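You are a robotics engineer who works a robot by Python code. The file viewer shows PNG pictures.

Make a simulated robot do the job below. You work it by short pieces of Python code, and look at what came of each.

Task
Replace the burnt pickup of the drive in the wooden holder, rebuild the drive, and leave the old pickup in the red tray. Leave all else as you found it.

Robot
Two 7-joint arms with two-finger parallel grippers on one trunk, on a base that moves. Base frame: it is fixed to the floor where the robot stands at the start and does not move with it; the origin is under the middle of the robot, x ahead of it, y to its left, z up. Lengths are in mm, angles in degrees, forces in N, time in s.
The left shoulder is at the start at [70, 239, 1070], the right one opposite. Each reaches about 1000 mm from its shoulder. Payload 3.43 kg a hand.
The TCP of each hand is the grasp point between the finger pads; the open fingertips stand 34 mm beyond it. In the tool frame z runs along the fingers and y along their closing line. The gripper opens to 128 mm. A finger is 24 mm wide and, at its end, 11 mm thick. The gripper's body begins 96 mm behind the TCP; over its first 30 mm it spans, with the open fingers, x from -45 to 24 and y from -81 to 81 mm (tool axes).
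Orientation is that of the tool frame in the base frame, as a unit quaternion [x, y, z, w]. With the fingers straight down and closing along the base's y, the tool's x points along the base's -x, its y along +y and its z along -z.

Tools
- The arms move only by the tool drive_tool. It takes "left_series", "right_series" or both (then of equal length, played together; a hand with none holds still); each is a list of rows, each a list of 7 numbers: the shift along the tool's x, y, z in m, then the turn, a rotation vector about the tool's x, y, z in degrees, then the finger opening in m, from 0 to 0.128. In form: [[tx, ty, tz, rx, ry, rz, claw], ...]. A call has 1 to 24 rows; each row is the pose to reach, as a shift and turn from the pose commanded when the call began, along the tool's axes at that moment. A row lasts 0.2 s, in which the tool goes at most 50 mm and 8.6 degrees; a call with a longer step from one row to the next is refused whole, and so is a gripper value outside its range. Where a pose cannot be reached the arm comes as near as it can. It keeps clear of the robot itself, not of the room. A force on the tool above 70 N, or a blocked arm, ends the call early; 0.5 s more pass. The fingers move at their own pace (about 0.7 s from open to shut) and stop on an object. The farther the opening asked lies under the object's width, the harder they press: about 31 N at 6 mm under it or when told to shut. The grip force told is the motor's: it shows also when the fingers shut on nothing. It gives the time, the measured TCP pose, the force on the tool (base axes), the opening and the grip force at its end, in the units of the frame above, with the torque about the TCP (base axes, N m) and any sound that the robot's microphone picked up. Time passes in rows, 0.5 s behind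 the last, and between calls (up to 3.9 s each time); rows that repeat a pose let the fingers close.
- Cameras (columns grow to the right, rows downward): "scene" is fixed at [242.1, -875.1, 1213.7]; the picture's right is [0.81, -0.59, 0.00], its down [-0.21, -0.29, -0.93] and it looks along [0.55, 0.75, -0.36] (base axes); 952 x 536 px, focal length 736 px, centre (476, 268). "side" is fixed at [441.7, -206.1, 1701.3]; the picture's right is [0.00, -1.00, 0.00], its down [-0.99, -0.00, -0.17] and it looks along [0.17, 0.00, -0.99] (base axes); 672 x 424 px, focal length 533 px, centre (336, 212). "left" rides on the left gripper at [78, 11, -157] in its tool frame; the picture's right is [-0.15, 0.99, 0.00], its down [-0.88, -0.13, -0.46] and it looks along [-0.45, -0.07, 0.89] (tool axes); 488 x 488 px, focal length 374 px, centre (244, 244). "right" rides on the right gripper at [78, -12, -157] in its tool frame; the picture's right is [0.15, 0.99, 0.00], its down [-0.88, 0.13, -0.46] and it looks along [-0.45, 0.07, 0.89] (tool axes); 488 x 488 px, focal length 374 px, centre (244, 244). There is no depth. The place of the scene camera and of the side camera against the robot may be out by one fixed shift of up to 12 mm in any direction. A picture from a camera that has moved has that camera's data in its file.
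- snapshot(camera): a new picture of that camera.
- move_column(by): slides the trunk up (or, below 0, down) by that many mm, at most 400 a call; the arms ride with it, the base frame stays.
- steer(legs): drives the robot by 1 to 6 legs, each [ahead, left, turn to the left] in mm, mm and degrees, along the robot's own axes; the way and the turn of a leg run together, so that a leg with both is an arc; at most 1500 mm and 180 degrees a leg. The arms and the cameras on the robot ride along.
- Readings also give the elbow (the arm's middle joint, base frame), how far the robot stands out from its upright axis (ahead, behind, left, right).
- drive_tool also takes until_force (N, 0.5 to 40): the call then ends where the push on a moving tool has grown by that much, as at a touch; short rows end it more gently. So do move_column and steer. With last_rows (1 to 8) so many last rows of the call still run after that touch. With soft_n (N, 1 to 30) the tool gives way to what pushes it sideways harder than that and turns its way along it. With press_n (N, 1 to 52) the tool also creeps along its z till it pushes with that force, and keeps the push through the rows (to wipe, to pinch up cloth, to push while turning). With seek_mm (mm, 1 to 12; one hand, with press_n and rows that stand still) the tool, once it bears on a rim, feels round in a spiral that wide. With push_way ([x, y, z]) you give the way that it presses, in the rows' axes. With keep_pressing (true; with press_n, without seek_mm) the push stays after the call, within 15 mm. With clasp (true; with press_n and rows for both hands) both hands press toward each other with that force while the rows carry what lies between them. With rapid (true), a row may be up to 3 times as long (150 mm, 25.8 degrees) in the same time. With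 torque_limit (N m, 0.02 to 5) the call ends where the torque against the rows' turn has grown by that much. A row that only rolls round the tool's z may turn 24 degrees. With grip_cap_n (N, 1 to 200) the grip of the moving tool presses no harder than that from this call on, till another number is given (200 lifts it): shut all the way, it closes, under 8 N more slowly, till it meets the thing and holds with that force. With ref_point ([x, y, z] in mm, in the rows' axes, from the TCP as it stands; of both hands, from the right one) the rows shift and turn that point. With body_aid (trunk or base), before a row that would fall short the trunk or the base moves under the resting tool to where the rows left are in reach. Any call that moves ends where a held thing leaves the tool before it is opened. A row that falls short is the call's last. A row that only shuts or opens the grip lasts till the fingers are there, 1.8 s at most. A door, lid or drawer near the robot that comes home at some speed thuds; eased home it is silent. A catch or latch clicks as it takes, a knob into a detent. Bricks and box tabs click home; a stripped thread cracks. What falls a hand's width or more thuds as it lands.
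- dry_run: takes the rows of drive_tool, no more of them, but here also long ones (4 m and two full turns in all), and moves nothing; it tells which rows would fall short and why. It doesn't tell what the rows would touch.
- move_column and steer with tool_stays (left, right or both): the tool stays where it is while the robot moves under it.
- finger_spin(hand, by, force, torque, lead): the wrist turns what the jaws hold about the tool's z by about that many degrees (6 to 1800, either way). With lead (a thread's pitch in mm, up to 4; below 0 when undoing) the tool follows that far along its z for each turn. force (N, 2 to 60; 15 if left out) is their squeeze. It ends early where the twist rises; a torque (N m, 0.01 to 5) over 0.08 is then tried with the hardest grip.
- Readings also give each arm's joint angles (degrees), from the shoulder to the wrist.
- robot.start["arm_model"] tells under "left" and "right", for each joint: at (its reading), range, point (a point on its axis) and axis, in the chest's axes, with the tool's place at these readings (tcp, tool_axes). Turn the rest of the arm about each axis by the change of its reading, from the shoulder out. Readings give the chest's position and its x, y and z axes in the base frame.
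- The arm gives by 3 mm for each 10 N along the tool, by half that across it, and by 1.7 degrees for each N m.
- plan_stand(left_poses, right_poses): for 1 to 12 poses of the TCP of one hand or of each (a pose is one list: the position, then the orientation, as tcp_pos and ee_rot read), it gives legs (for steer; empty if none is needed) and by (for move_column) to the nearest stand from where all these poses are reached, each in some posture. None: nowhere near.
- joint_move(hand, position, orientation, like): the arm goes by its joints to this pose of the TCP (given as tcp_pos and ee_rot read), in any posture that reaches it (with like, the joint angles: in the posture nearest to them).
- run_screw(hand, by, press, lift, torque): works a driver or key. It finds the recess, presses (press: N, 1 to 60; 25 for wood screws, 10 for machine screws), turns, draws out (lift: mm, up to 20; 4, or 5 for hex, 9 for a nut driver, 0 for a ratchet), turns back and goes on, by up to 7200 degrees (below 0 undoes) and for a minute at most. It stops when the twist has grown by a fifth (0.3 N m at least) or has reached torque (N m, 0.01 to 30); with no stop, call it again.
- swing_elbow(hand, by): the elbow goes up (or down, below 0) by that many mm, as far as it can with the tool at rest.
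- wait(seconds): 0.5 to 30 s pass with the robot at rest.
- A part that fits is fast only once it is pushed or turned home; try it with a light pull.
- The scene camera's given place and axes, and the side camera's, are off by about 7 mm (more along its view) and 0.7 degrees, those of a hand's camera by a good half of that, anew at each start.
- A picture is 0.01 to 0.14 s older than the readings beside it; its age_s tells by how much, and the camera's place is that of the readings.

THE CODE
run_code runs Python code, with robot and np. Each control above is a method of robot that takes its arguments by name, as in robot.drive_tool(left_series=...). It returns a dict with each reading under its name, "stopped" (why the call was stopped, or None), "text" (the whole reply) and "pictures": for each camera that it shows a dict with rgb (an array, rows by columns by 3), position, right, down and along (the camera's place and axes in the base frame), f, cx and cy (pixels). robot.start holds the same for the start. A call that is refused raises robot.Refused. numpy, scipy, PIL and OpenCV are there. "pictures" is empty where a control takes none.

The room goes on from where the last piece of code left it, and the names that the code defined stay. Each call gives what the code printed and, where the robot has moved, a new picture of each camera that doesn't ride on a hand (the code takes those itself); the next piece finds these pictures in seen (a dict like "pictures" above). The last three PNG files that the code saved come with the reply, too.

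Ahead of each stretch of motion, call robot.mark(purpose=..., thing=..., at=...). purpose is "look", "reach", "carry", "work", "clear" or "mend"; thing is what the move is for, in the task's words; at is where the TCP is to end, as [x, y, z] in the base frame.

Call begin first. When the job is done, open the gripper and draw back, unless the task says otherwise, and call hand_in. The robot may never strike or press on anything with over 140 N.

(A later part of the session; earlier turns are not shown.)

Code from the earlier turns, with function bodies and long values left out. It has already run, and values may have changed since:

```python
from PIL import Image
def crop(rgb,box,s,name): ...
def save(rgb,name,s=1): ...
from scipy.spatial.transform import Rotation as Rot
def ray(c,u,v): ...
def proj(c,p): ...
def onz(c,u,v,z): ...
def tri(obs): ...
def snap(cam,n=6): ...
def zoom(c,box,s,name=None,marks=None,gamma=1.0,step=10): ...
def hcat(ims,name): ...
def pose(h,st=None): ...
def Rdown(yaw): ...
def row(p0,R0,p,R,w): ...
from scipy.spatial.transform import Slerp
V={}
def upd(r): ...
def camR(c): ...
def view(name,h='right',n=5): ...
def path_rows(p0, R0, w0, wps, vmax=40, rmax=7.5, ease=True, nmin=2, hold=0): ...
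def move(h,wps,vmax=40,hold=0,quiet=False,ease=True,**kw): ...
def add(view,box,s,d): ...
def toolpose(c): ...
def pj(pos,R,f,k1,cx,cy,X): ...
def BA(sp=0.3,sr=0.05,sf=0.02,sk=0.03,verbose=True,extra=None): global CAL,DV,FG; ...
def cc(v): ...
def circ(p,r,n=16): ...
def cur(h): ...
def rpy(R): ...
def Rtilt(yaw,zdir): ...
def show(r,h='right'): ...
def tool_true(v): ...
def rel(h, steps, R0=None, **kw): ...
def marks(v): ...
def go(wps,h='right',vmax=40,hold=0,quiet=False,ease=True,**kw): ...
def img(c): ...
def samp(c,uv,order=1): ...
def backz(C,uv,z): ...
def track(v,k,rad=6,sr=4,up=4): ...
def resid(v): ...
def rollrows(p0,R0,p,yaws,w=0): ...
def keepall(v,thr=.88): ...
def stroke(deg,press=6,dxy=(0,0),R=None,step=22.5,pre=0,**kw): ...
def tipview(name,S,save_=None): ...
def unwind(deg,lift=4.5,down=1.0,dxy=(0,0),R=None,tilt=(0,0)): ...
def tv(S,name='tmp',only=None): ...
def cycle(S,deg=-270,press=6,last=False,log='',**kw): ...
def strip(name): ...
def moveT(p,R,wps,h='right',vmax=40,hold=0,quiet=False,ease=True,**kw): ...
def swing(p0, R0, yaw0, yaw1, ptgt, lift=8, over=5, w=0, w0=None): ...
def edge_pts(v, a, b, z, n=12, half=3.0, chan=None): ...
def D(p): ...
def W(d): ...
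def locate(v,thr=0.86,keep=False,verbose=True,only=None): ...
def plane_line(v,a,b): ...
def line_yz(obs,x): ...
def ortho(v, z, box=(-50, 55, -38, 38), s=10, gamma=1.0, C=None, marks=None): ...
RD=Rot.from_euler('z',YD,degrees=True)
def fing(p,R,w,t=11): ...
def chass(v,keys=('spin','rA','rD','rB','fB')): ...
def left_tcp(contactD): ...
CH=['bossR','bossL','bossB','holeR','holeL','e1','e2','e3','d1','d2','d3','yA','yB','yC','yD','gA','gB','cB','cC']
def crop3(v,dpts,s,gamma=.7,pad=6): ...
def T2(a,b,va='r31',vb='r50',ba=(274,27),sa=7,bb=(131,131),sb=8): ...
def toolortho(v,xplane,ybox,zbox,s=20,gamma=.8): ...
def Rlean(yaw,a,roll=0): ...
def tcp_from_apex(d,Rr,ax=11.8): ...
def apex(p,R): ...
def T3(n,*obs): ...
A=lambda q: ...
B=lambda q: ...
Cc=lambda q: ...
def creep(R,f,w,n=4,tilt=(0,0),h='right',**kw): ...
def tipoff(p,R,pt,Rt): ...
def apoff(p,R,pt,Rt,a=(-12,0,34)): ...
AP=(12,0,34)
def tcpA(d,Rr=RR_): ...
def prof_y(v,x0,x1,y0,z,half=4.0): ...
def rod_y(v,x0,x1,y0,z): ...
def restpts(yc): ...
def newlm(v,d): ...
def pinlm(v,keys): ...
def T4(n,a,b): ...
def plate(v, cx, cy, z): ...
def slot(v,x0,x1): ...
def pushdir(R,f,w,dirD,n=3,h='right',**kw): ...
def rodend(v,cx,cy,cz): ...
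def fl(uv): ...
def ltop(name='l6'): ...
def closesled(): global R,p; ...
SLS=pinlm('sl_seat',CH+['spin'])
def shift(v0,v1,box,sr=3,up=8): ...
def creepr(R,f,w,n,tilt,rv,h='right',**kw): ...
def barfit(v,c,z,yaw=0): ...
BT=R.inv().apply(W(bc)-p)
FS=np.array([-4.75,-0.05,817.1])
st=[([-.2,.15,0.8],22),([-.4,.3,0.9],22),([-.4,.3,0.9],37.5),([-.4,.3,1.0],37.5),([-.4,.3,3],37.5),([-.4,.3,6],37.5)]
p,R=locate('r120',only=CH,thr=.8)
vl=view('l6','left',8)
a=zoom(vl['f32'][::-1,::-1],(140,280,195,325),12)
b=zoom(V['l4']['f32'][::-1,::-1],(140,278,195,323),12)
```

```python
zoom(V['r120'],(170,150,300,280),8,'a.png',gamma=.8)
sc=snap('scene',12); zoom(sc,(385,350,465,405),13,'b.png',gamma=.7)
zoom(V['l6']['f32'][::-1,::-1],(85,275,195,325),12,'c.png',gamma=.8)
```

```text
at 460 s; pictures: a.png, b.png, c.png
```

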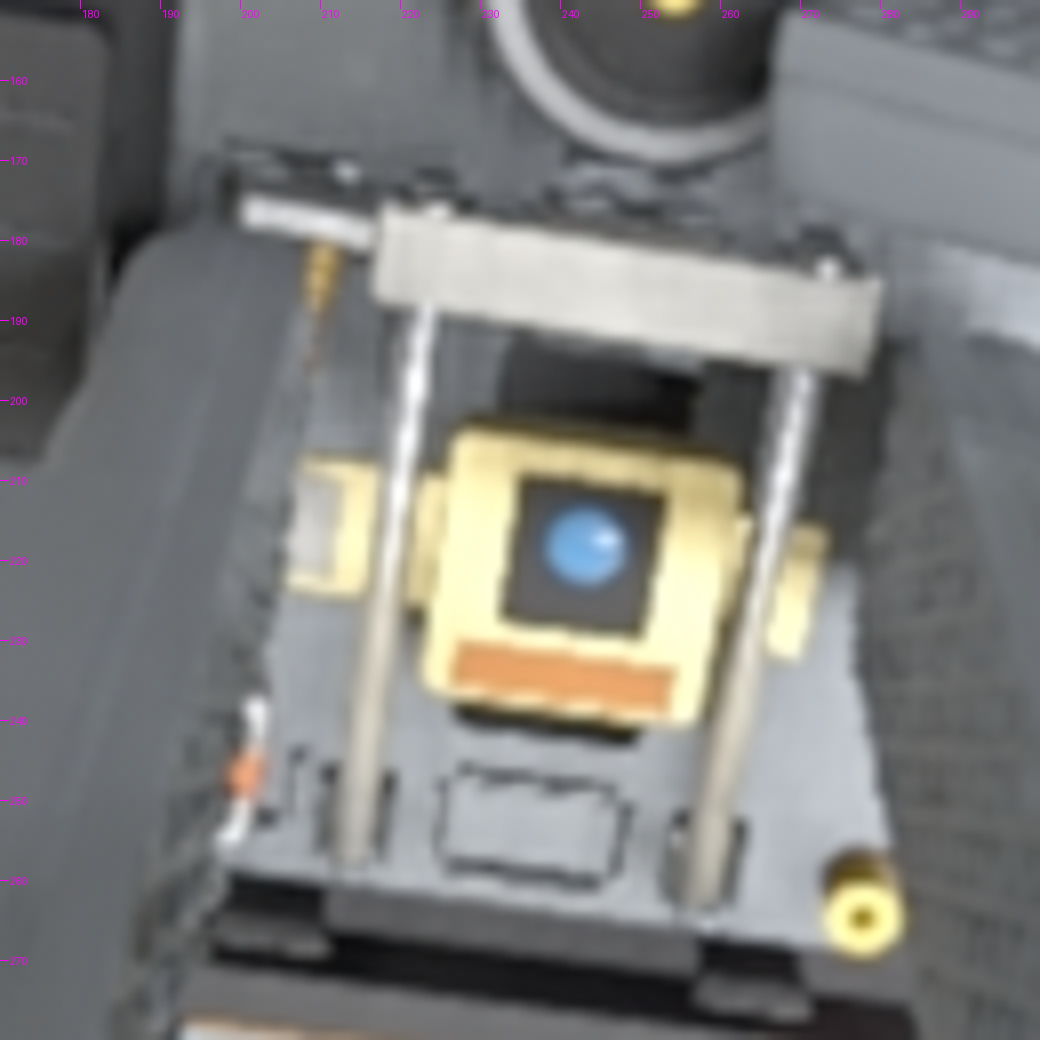

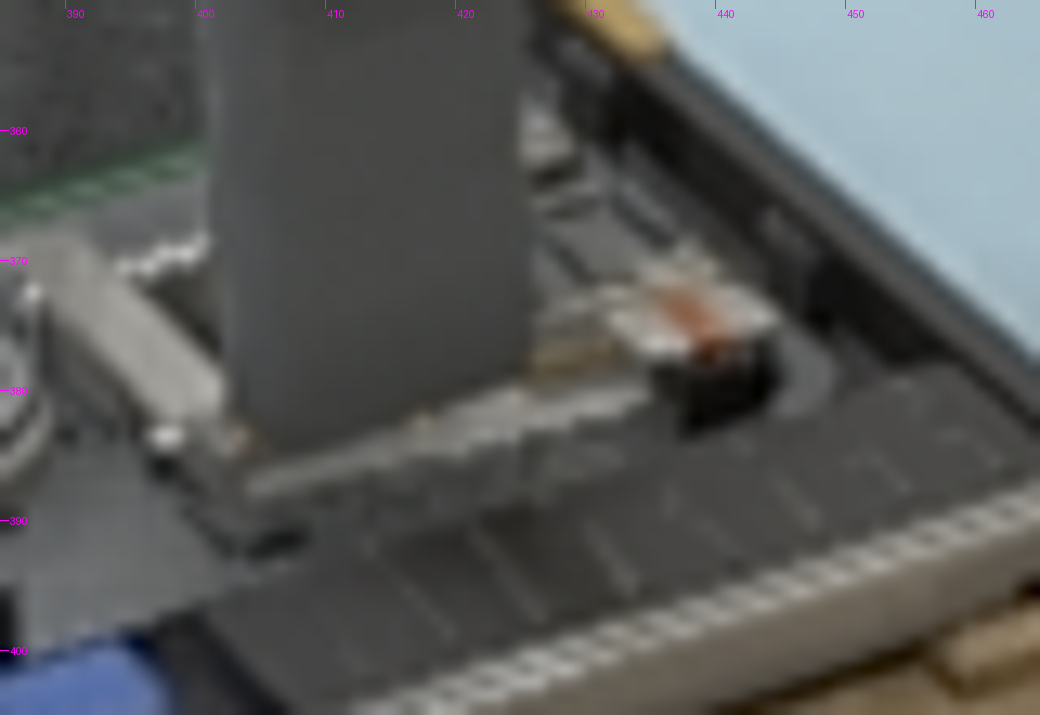

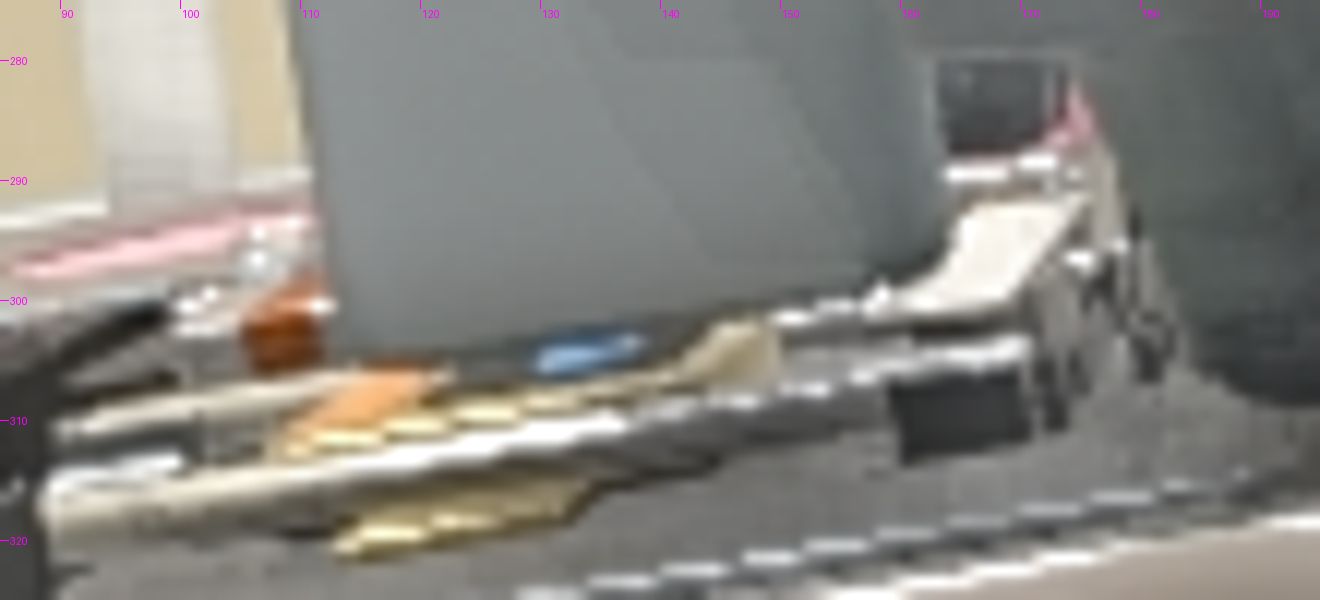

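```python
pS0,RS0=tool_true('sl_seat')
H=pS0+RD.apply([-0.2,1.2,9.0])
robot.mark(purpose='mend',thing='sled motor',at=[float(x) for x in H])
Rm=Slerp([0,1],Rot.concatenate([R,RS0]))
r=moveT(p,R,[(p+RD.apply([2,-2,9]),Rm(0.05),38,6),(H+RD.apply([-1,2,8]),Rm(0.85),53,10),(H,RS0,53,5)],hold=1)
view('r121'); p,R=locate('r121',only=SLS,thr=.85)
print('off',apoff(p,R,pS0,RS0,AP))
a=ortho('r121',819.5,box=(-16,50,-35,22),s=14,gamma=.8); a.save('a.png')
vl=view('l6','left',10); zoom(vl['f32'][::-1,::-1],(85,270,195,325),12,'c.png',gamma=.8)
sc=snap('scene',12); zoom(sc,(385,350,465,405),13,'b.png',gamma=.7)
```

```text
t 463.9 pos [ 583.22 -294.47  859.69] rpy [  0.09 -16.38 -94.44] F [0.1, 0.4, -0.6] T [0.04, 0.0, -0.01] w 52.6 gf 0.1 stopped None
    ["right joints allow a turn about the tool's z of: [190.0, -140.0]"]
r121 n 16 med 0.15 dv [ 0.54  0.06  0.1  -0.02 -0.   -0.05] TCP [ 583.67 -294.46  859.82] D [ 15.34 -26.28 859.82] rpy [  0.09 -16.4  -94.48] out []
off [-0.69  0.68  9.24]
at 464 s; pictures: scene, side, a.png, c.png, b.png
```

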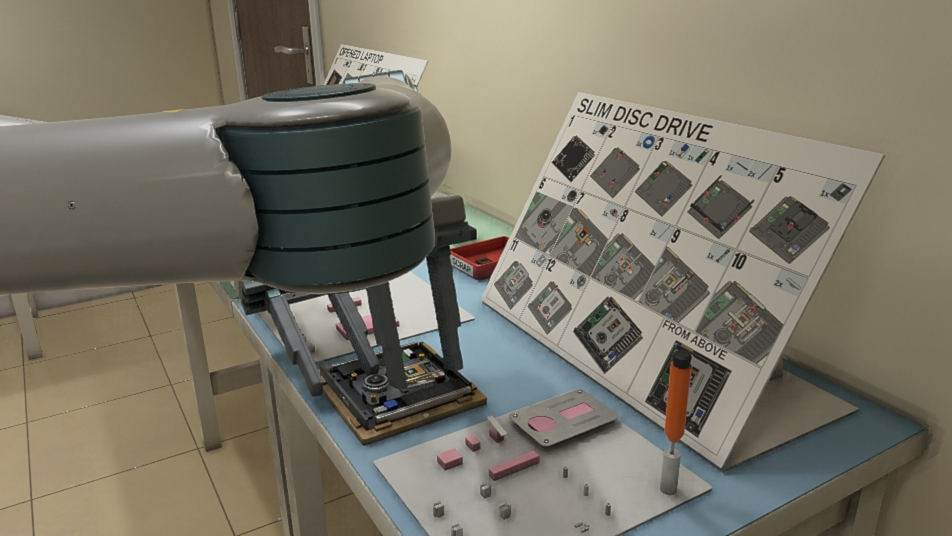

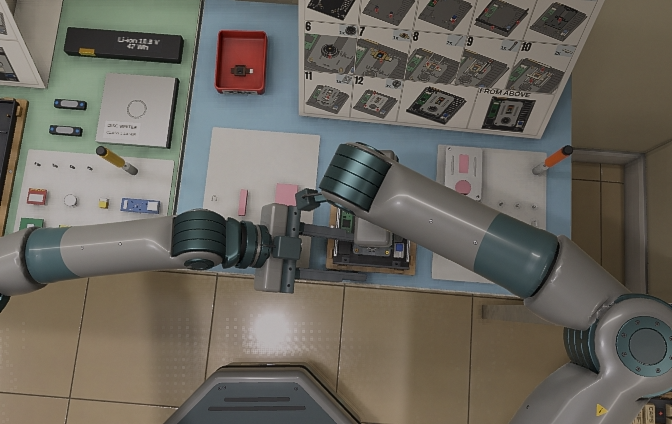

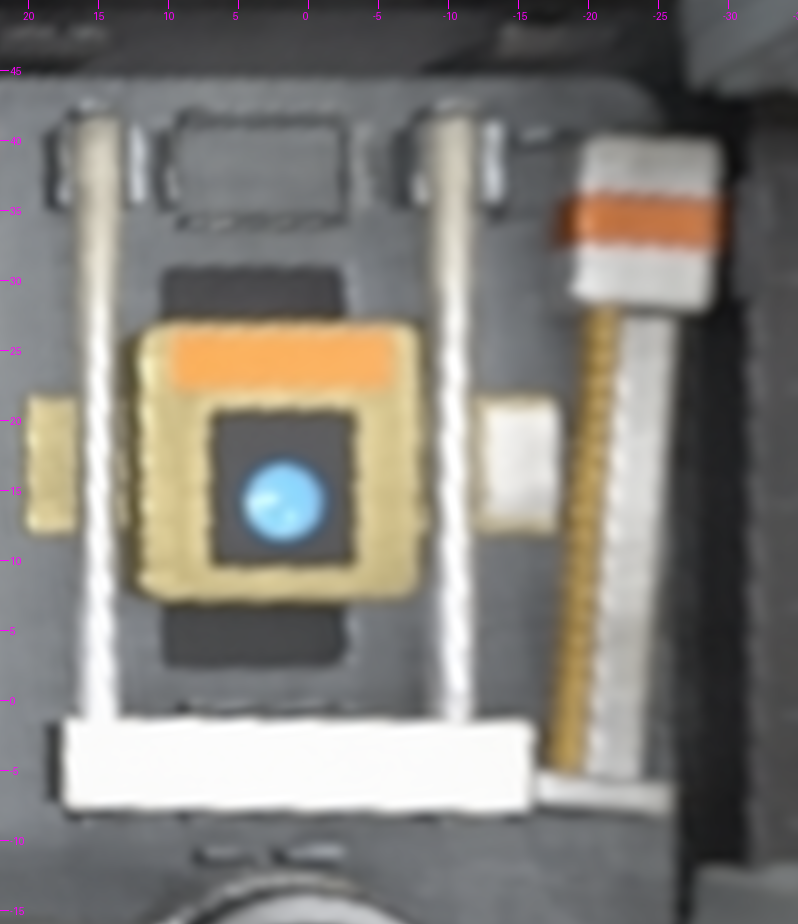

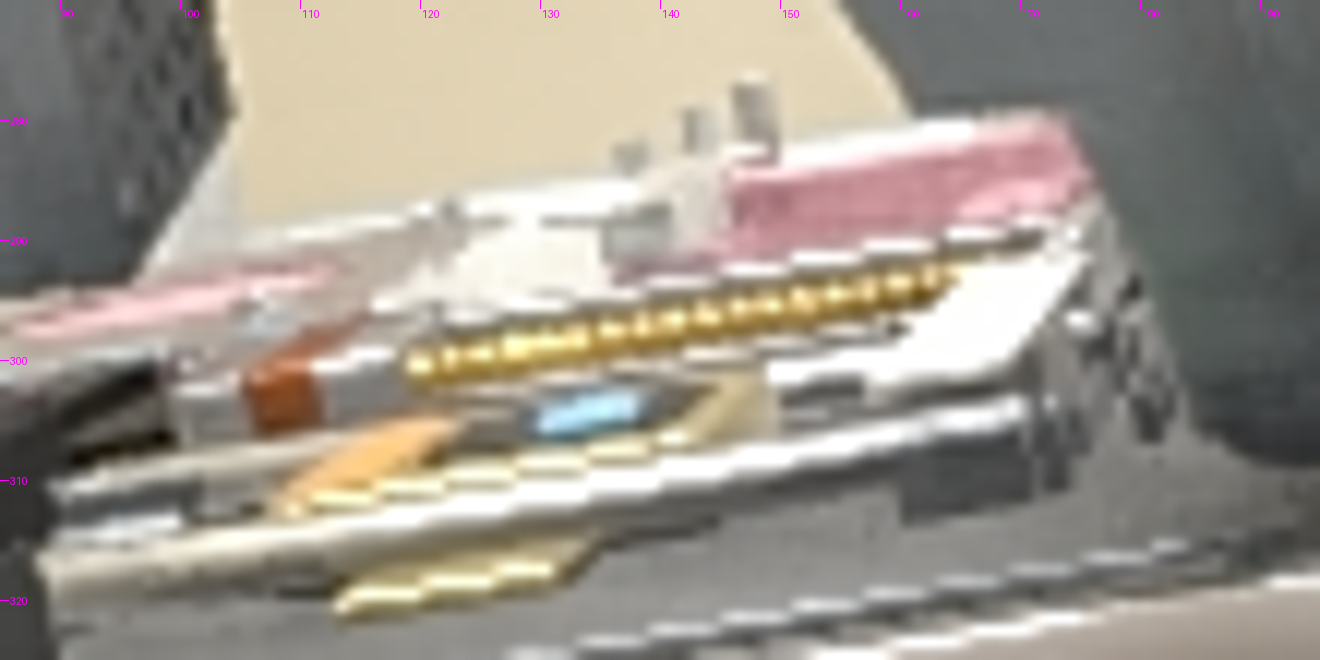

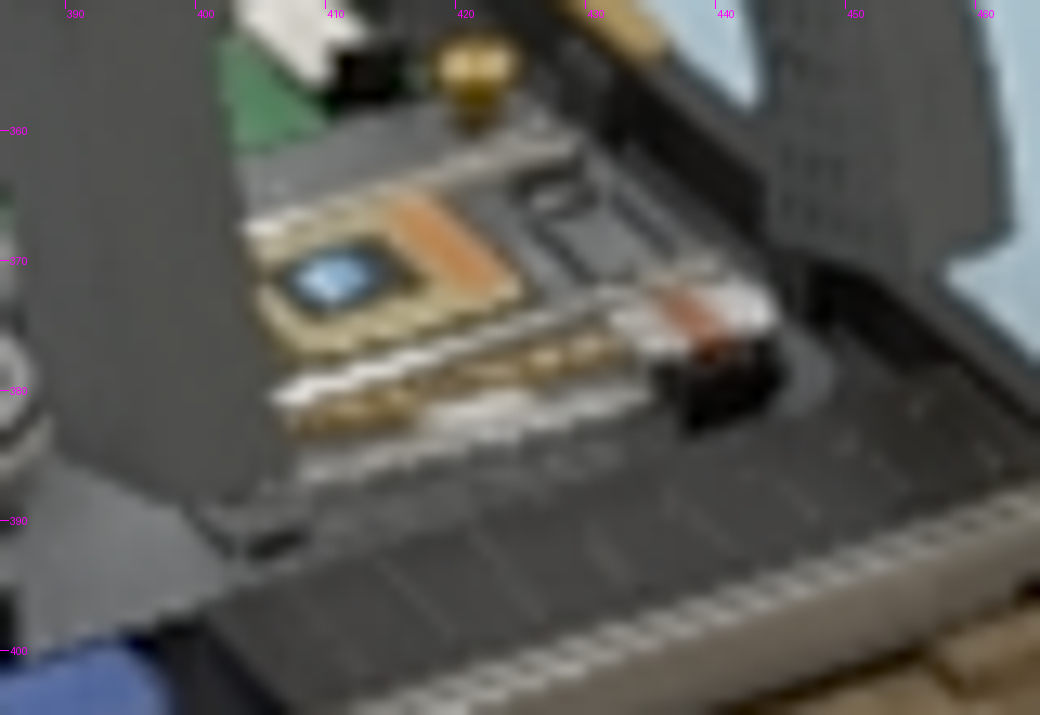

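```python
SC=W([16.2,-23.35,816.7]); Ry=Rot.from_euler('z',-4.5,degrees=True)
RG=Ry*RS0; pG=SC+Ry.apply(pS0+RD.apply([0,1.0,0])-SC)+RD.apply([0,0.12,2.5+0.95])
print('apex target',D(pG+RG.apply(AP)))
robot.mark(purpose='mend',thing='sled motor',at=[float(x) for x in pG])
r=moveT(p,R,[(pG+[0,0,2.5],RG,53,3),(pG,RG,53,2)],hold=1)
view('r122'); p,R=locate('r122',only=SLS,thr=.85)
print('off',apoff(p,R,pG,RG,AP),rpy(R),rpy(RG))
a=zoom(V['r122'],(180,150,320,215),8); b=zoom(V['r113'],(180,150,320,215),8)
o=Image.new('RGB',(a.width,a.height*2)); o.paste(a,(0,0)); o.paste(b,(0,a.height)); o.save('a.png')
vl=view('l6','left',10); zoom(vl['f32'][::-1,::-1],(80,270,190,325),12,'c.png',gamma=.8)
```

```text
apex target [ 16.02 -23.91 818.03]
t 465.0 pos [ 583.02 -292.52  853.95] rpy [  0.03 -16.27 -99.27] F [0.6, 0.7, 0.5] T [0.02, -0.02, 0.01] w 52.6 gf 0.0 stopped None
    ["right joints allow a turn about the tool's z of: [190.0, -150.0]"]
r122 n 16 med 0.23 dv [ 1.08  0.43  0.1  -0.02  0.01 -0.01] TCP [ 584.06 -292.14  854.1 ] D [ 15.53 -23.94 854.1 ] rpy [  0.02 -16.3  -99.27] out []
off [-0.32  1.94  0.07] [  0.02 -16.3  -99.27] [  0.2  -16.27 -99.22]
at 465 s; pictures: scene, side, a.png, c.png
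```

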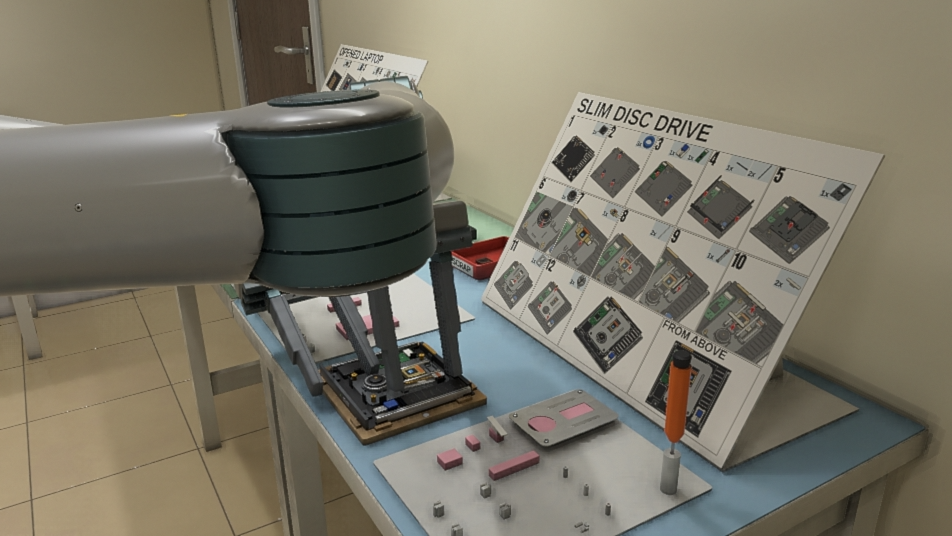

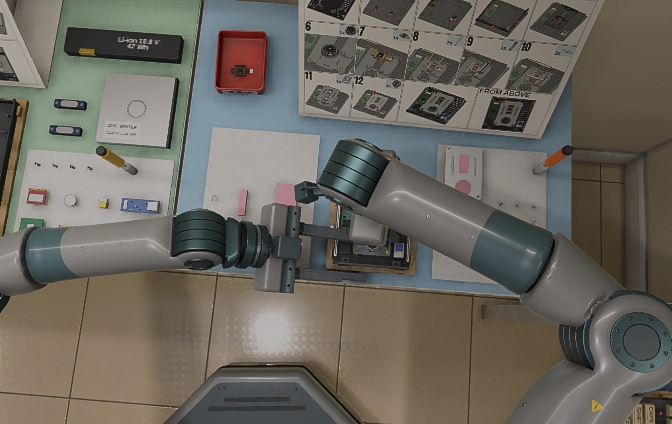

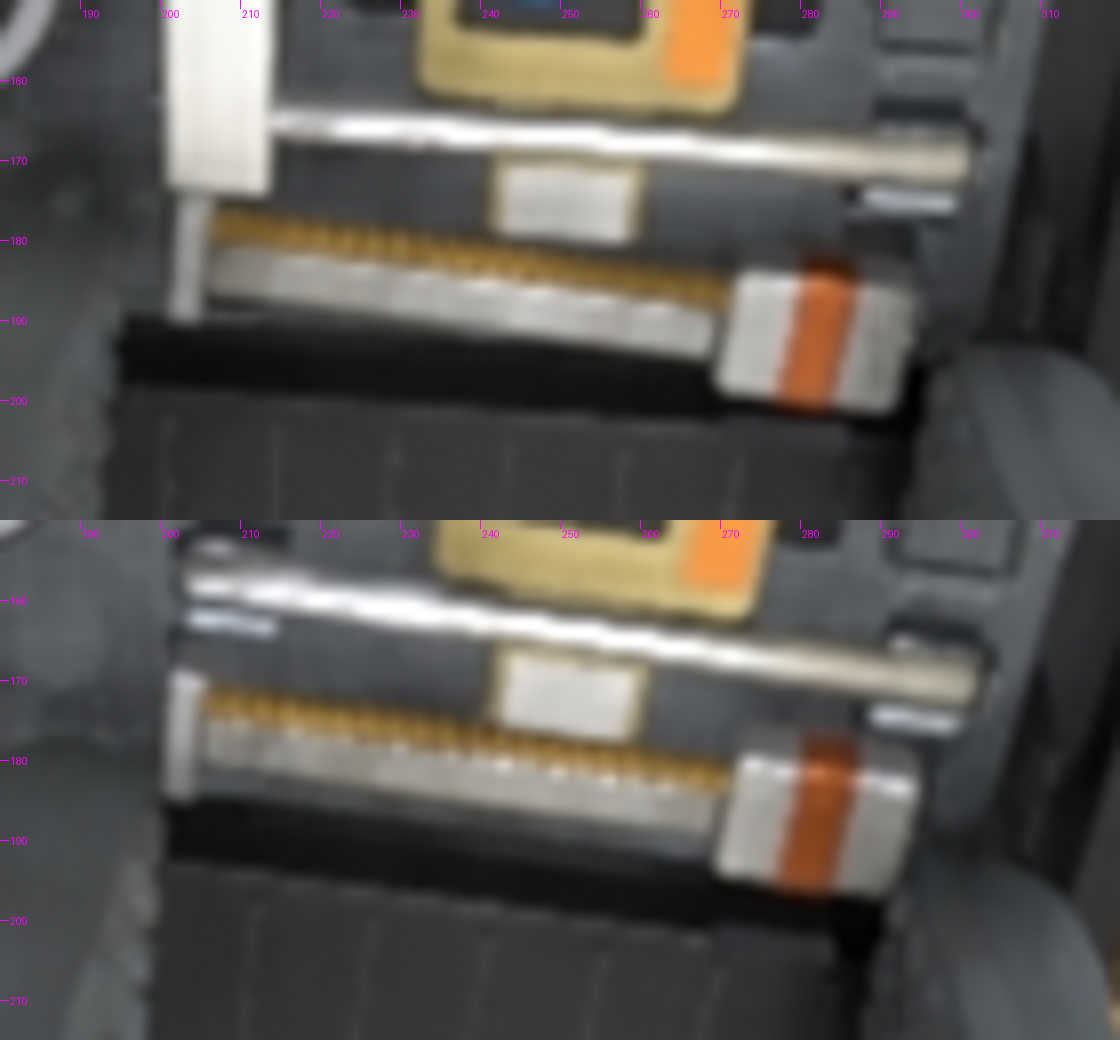

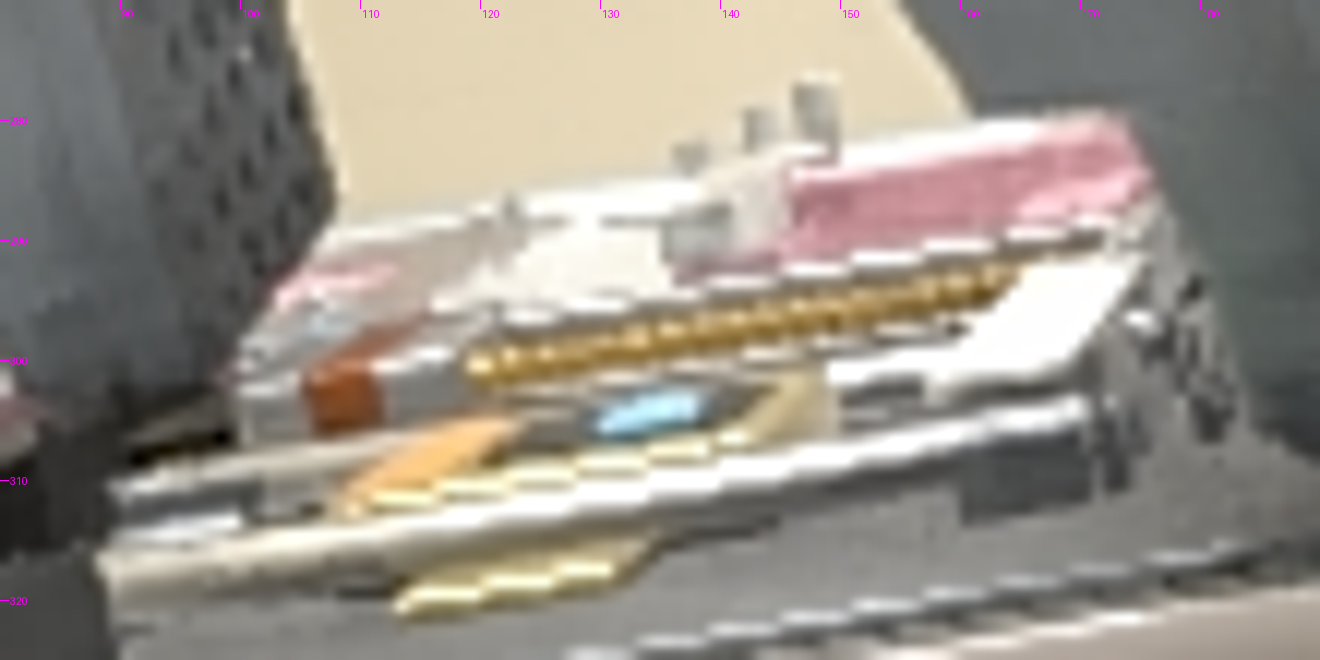

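```python
d=RD.apply([0.3,-1.8,-0.1])
r=rel('right',[(d,53),(d,53)]+[(d,36)]*4,R0=R,grip_cap_n=16,soft_n=2)
view('r123'); p,R=locate('r123',only=SLS,thr=.85)
print('off',apoff(p,R,pG,RG,AP),rpy(R),rpy(RG))
a=zoom(V['r123'],(180,150,320,215),8); b=zoom(V['r113'],(180,150,320,215),8)
o=Image.new('RGB',(a.width,a.height*2)); o.paste(a,(0,0)); o.paste(b,(0,a.height)); o.save('a.png')
vl=view('l6','left',10); zoom(vl['f32'][::-1,::-1],(80,270,190,325),12,'c.png',gamma=.8)
```

```text
t 466.7 pos [ 583.61 -295.55  854.27] rpy [  0.1  -16.27 -99.28] F [-0.1, 0.2, -1.1] T [0.02, 0.02, -0.02] w 47.0 gf 14.9 stopped None
    ["right joints allow a turn about the tool's z of: [190.0, -150.0]"]
r123 n 17 med 0.2 dv [ 0.71  0.83 -0.43 -0.01  0.01  0.01] TCP [ 584.32 -294.75  853.87] D [ 16.02 -26.51 853.87] rpy [  0.09 -16.29 -99.26] out []
off [ 0.21 -0.63 -0.17] [  0.09 -16.29 -99.26] [  0.2  -16.27 -99.22]
at 467 s; pictures: scene, side, a.png, c.png
```

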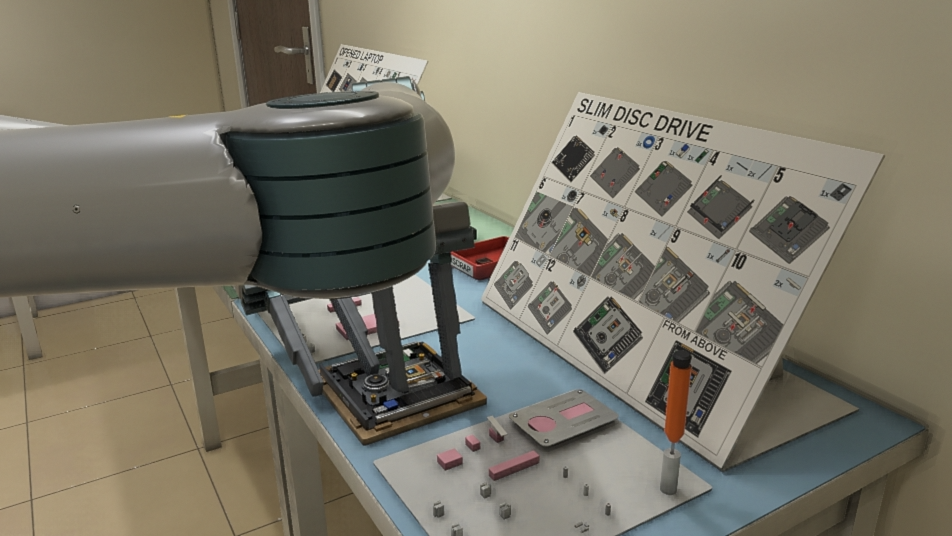

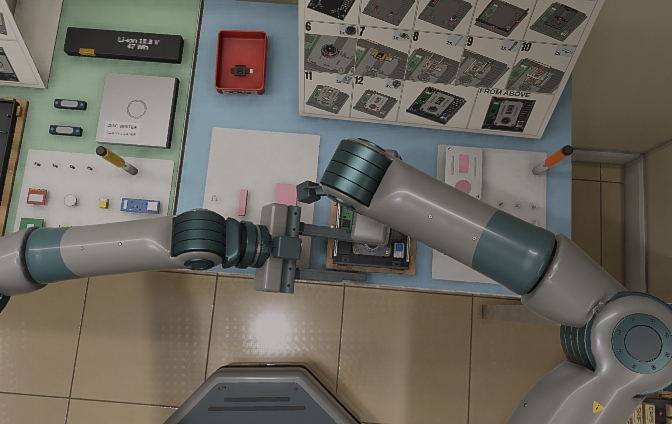

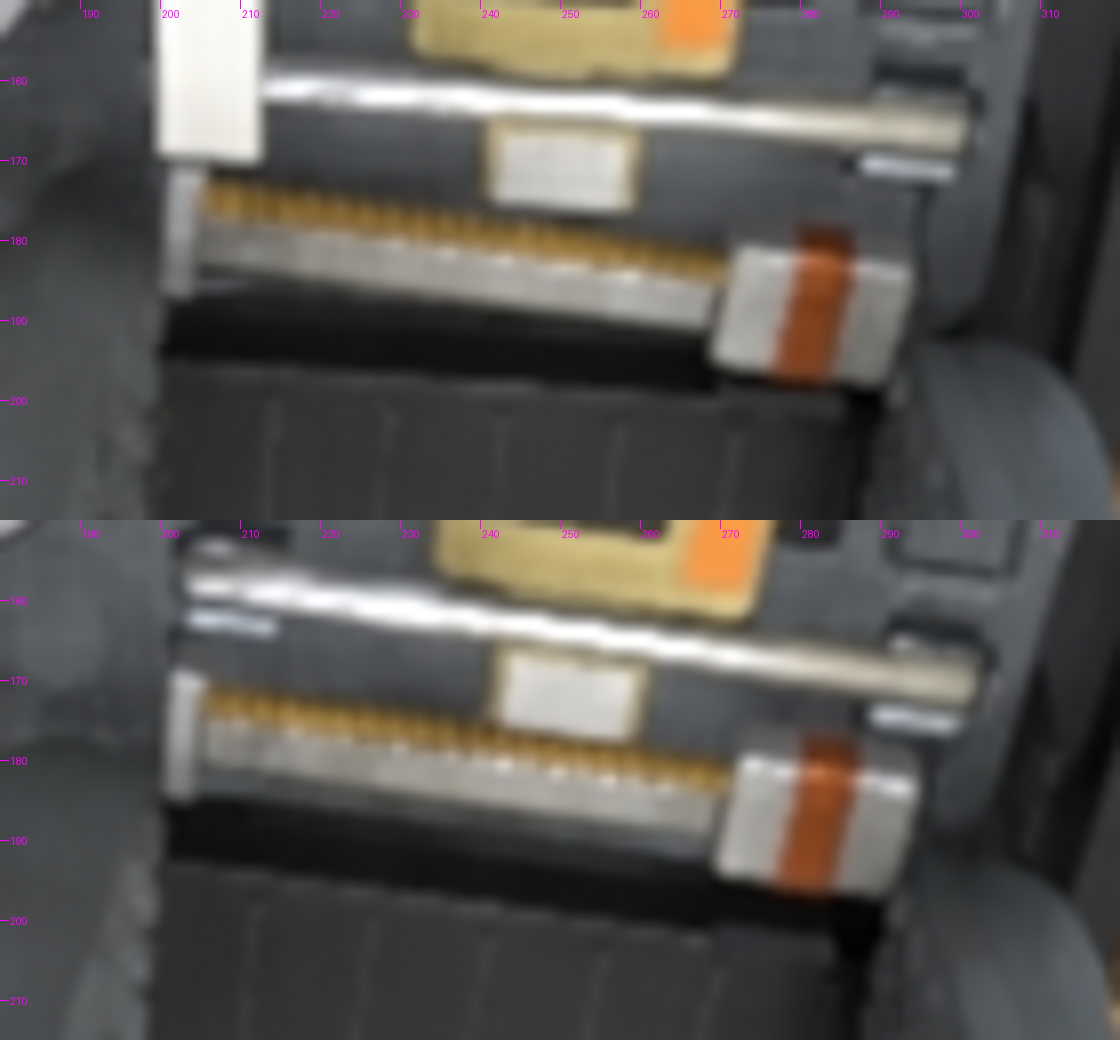

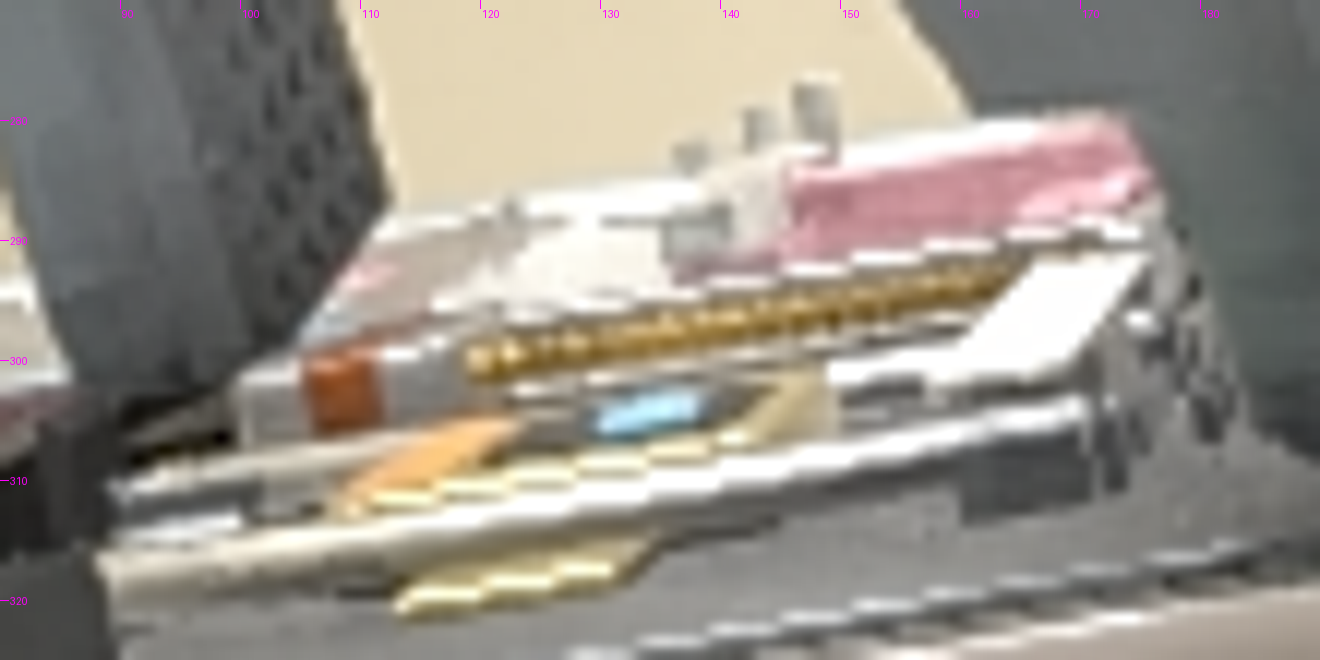

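```python
p114,R114=tool_true('r114')
RT3=Rlean(-94.65,14.5,0.15); apT3=p114+R114.apply(AP)+RD.apply([-0.15,0.85,0]); pT3=apT3-RT3.apply(AP)
print(D(apT3),rpy(RT3))
robot.mark(purpose='mend',thing='sled motor',at=[float(x) for x in pT3])
r=moveT(p,R,[(p+[0,0,5],R,36,3),(pT3+[0,0,13],RT3,36,3),(pT3+[0,0,5.8],RT3,36,4)],hold=1)
view('r124'); p,R=locate('r124',only=SLS,thr=.85)
print('off',apoff(p,R,pT3,RT3,AP),rpy(R))
print(shift('r111','r124',(272,183,291,195),sr=4),shift('r111','r124',(200,171,222,182),sr=4),shift('r111','r124',(225,175,262,190),sr=4))
a=zoom(V['r124'],(180,150,320,215),8); b=zoom(V['r111'],(180,150,320,215),8)
o=Image.new('RGB',(a.width,a.height*2)); o.paste(a,(0,0)); o.paste(b,(0,a.height)); o.save('a.png')
vl=view('l6','left',10); zoom(vl['f32'][::-1,::-1],(80,265,190,325),12,'c.png',gamma=.8)
```

```text
[ 16.3  -24.11 814.99] [ -0.15 -14.5  -94.65]
t 468.7 pos [ 585.32 -294.82  855.94] rpy [ -0.07 -14.31 -94.6 ] F [-0.8, 0.1, 0.7] T [0.0, 0.0, 0.02] w 47.0 gf 14.8 stopped None
    ["right joints allow a turn about the tool's z of: [190.0, -140.0]"]
r124 n 19 med 0.16 dv [-0.52  0.32  0.82 -0.03  0.05  0.06] TCP [ 584.81 -294.56  856.81] D [ 16.49 -26.28 856.81] rpy [ -0.12 -14.34 -94.53] out ['e1_sl_seat']
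off [0.11 1.03 5.91] [ -0.12 -14.34 -94.53]
(np.float64(-0.5), np.float64(-0.625), 0.98) (np.float64(0.125), np.float64(0.375), 0.96) (np.float64(-0.25), np.float64(0.375), 0.96)
at 469 s; pictures: scene, side, a.png, c.png
```

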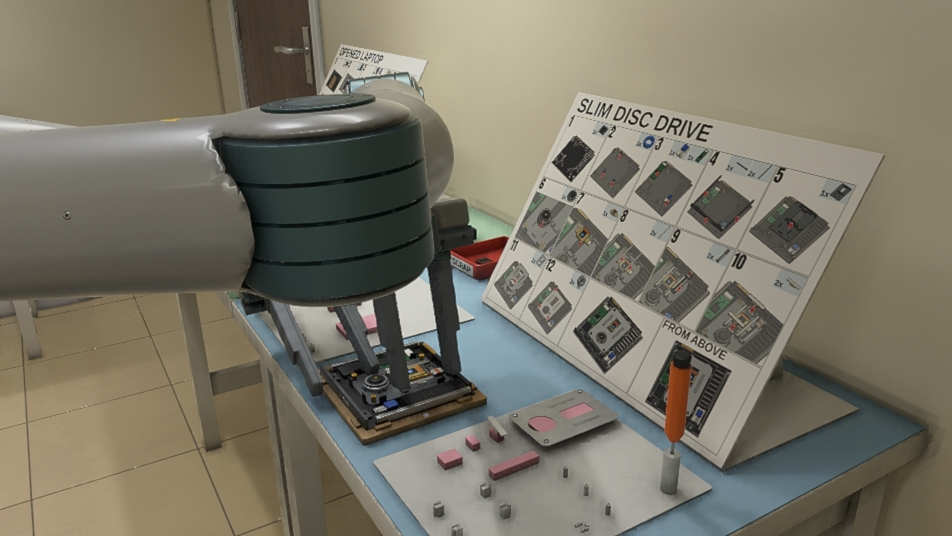

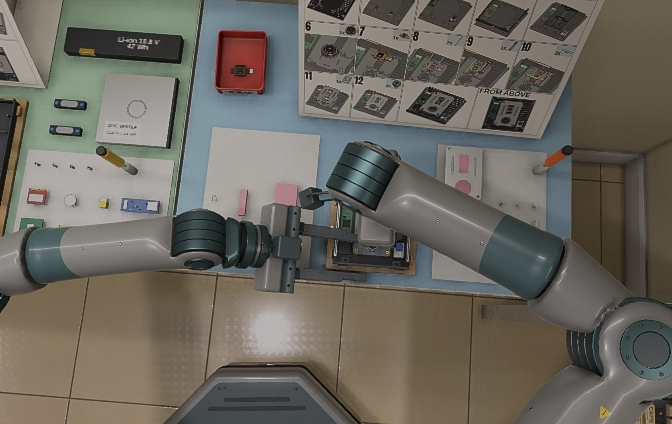

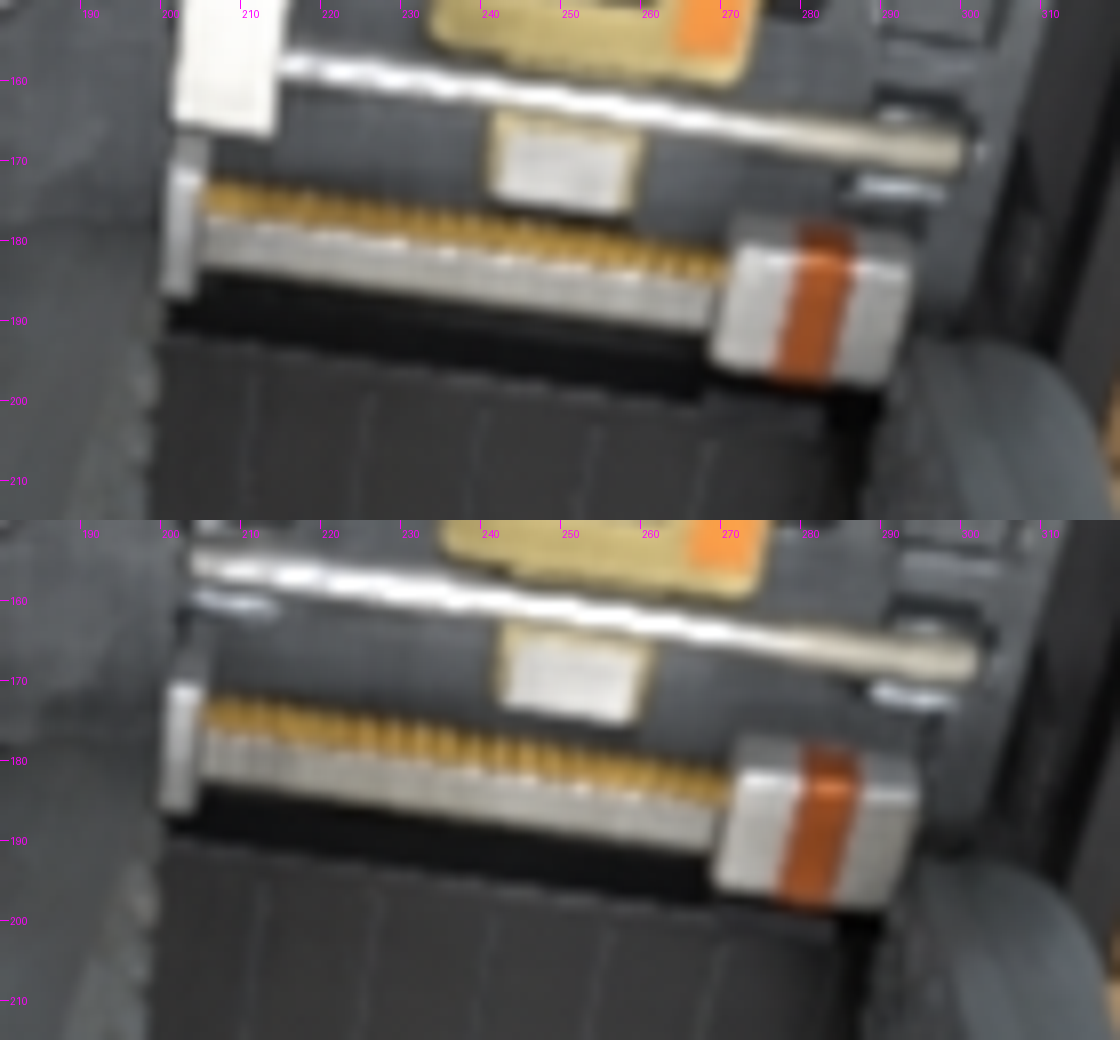

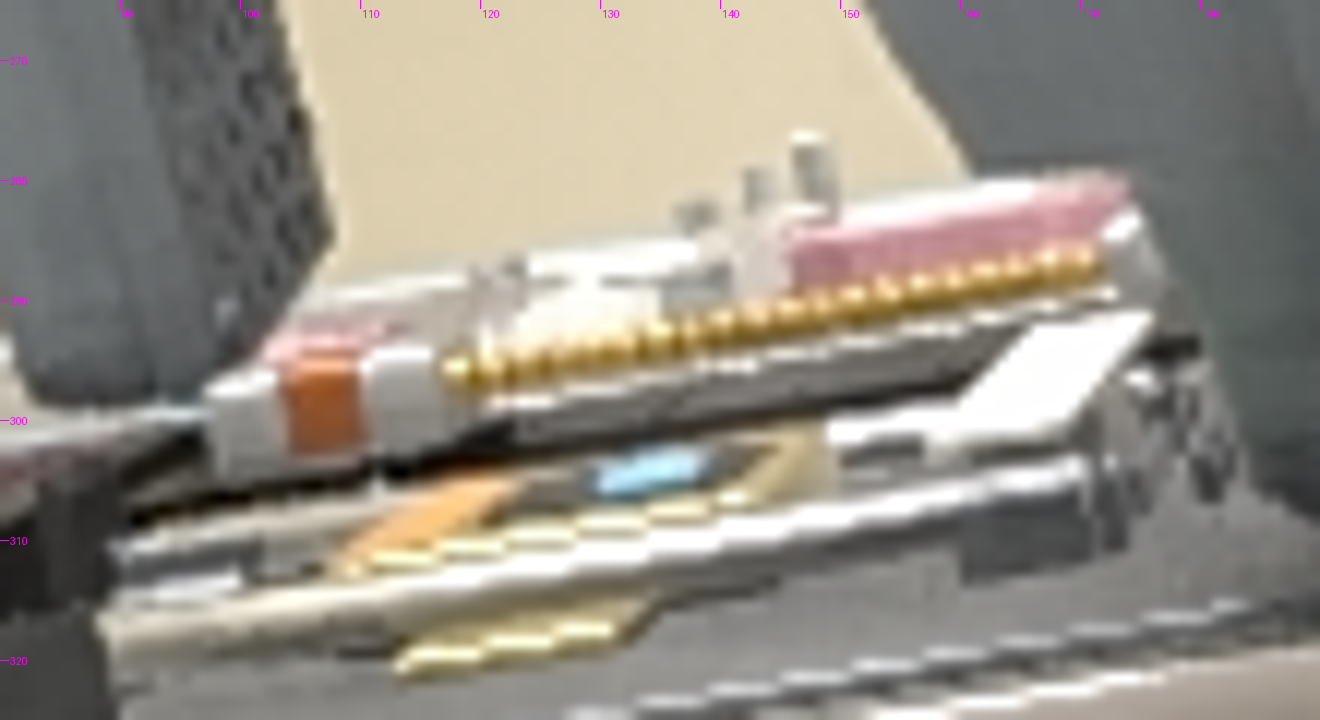

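```python
r=creep(R,3,36,n=2,tilt=(-0.03,-0.55))
view('r125'); p,R=locate('r125',only=SLS,thr=.85)
off=apoff(p,R,pT3,RT3,AP); print('off',off,rpy(R))
if abs(off[1])<0.5 and abs(off[0])<0.5:
    robot.mark(purpose='work',thing='sled motor',at=[float(x) for x in pT3])
    r=creep(R,5,36,n=6,tilt=(-off[0]/off[2],-off[1]/off[2]))
    view('r126'); p,R=locate('r126',only=SLS,thr=.85)
    print('off',apoff(p,R,pT3,RT3,AP),rpy(R))
    ims=[ortho(v,816.5,box=(-14,46,-33,-10),s=16,gamma=.7) for v in ['sl_seat','r114','r126']]
    hcat(ims,'a.png')
    vl=view('l6','left',8); zoom(vl['f32'][::-1,::-1],(85,275,195,325),12,'c.png')
```

```text
t 469.4 pos [ 584.22 -295.07  853.51] rpy [ -0.07 -14.24 -94.61] F [-0.4, 0.9, -0.2] T [0.0, 0.0, 0.02] w 47.0 gf 14.9 stopped None
    ["right joints allow a turn about the tool's z of: [190.0, -140.0]"]
r125 n 16 med 0.15 dv [ 0.31 -0.57  1.63 -0.08  0.03  0.05] TCP [ 584.56 -295.82  855.3 ] D [ 16.35 -27.56 855.3 ] rpy [ -0.09 -14.32 -94.55] out []
off [-0.02 -0.23  4.4 ] [ -0.09 -14.32 -94.55]
t 470.8 pos [ 584.9  -296.12  851.07] rpy [  0.03 -14.21 -94.6 ] F [-0.6, 0.4, 6.0] T [0.01, 0.03, 0.0] w 47.0 gf 14.7 stopped None
    ["right joints allow a turn about the tool's z of: [190.0, -140.0]", 'heard: snap']
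r126 n 19 med 0.17 dv [-0.28  0.51 -0.26 -0.03  0.03  0.02] TCP [ 584.58 -295.69  850.88] D [ 16.36 -27.43 850.88] rpy [  0.   -14.25 -94.58] out ['yD_sl_seat']
off [ 0.05 -0.06 -0.02] [  0.   -14.25 -94.58]
at 471 s; pictures: scene, side, a.png, c.png
```

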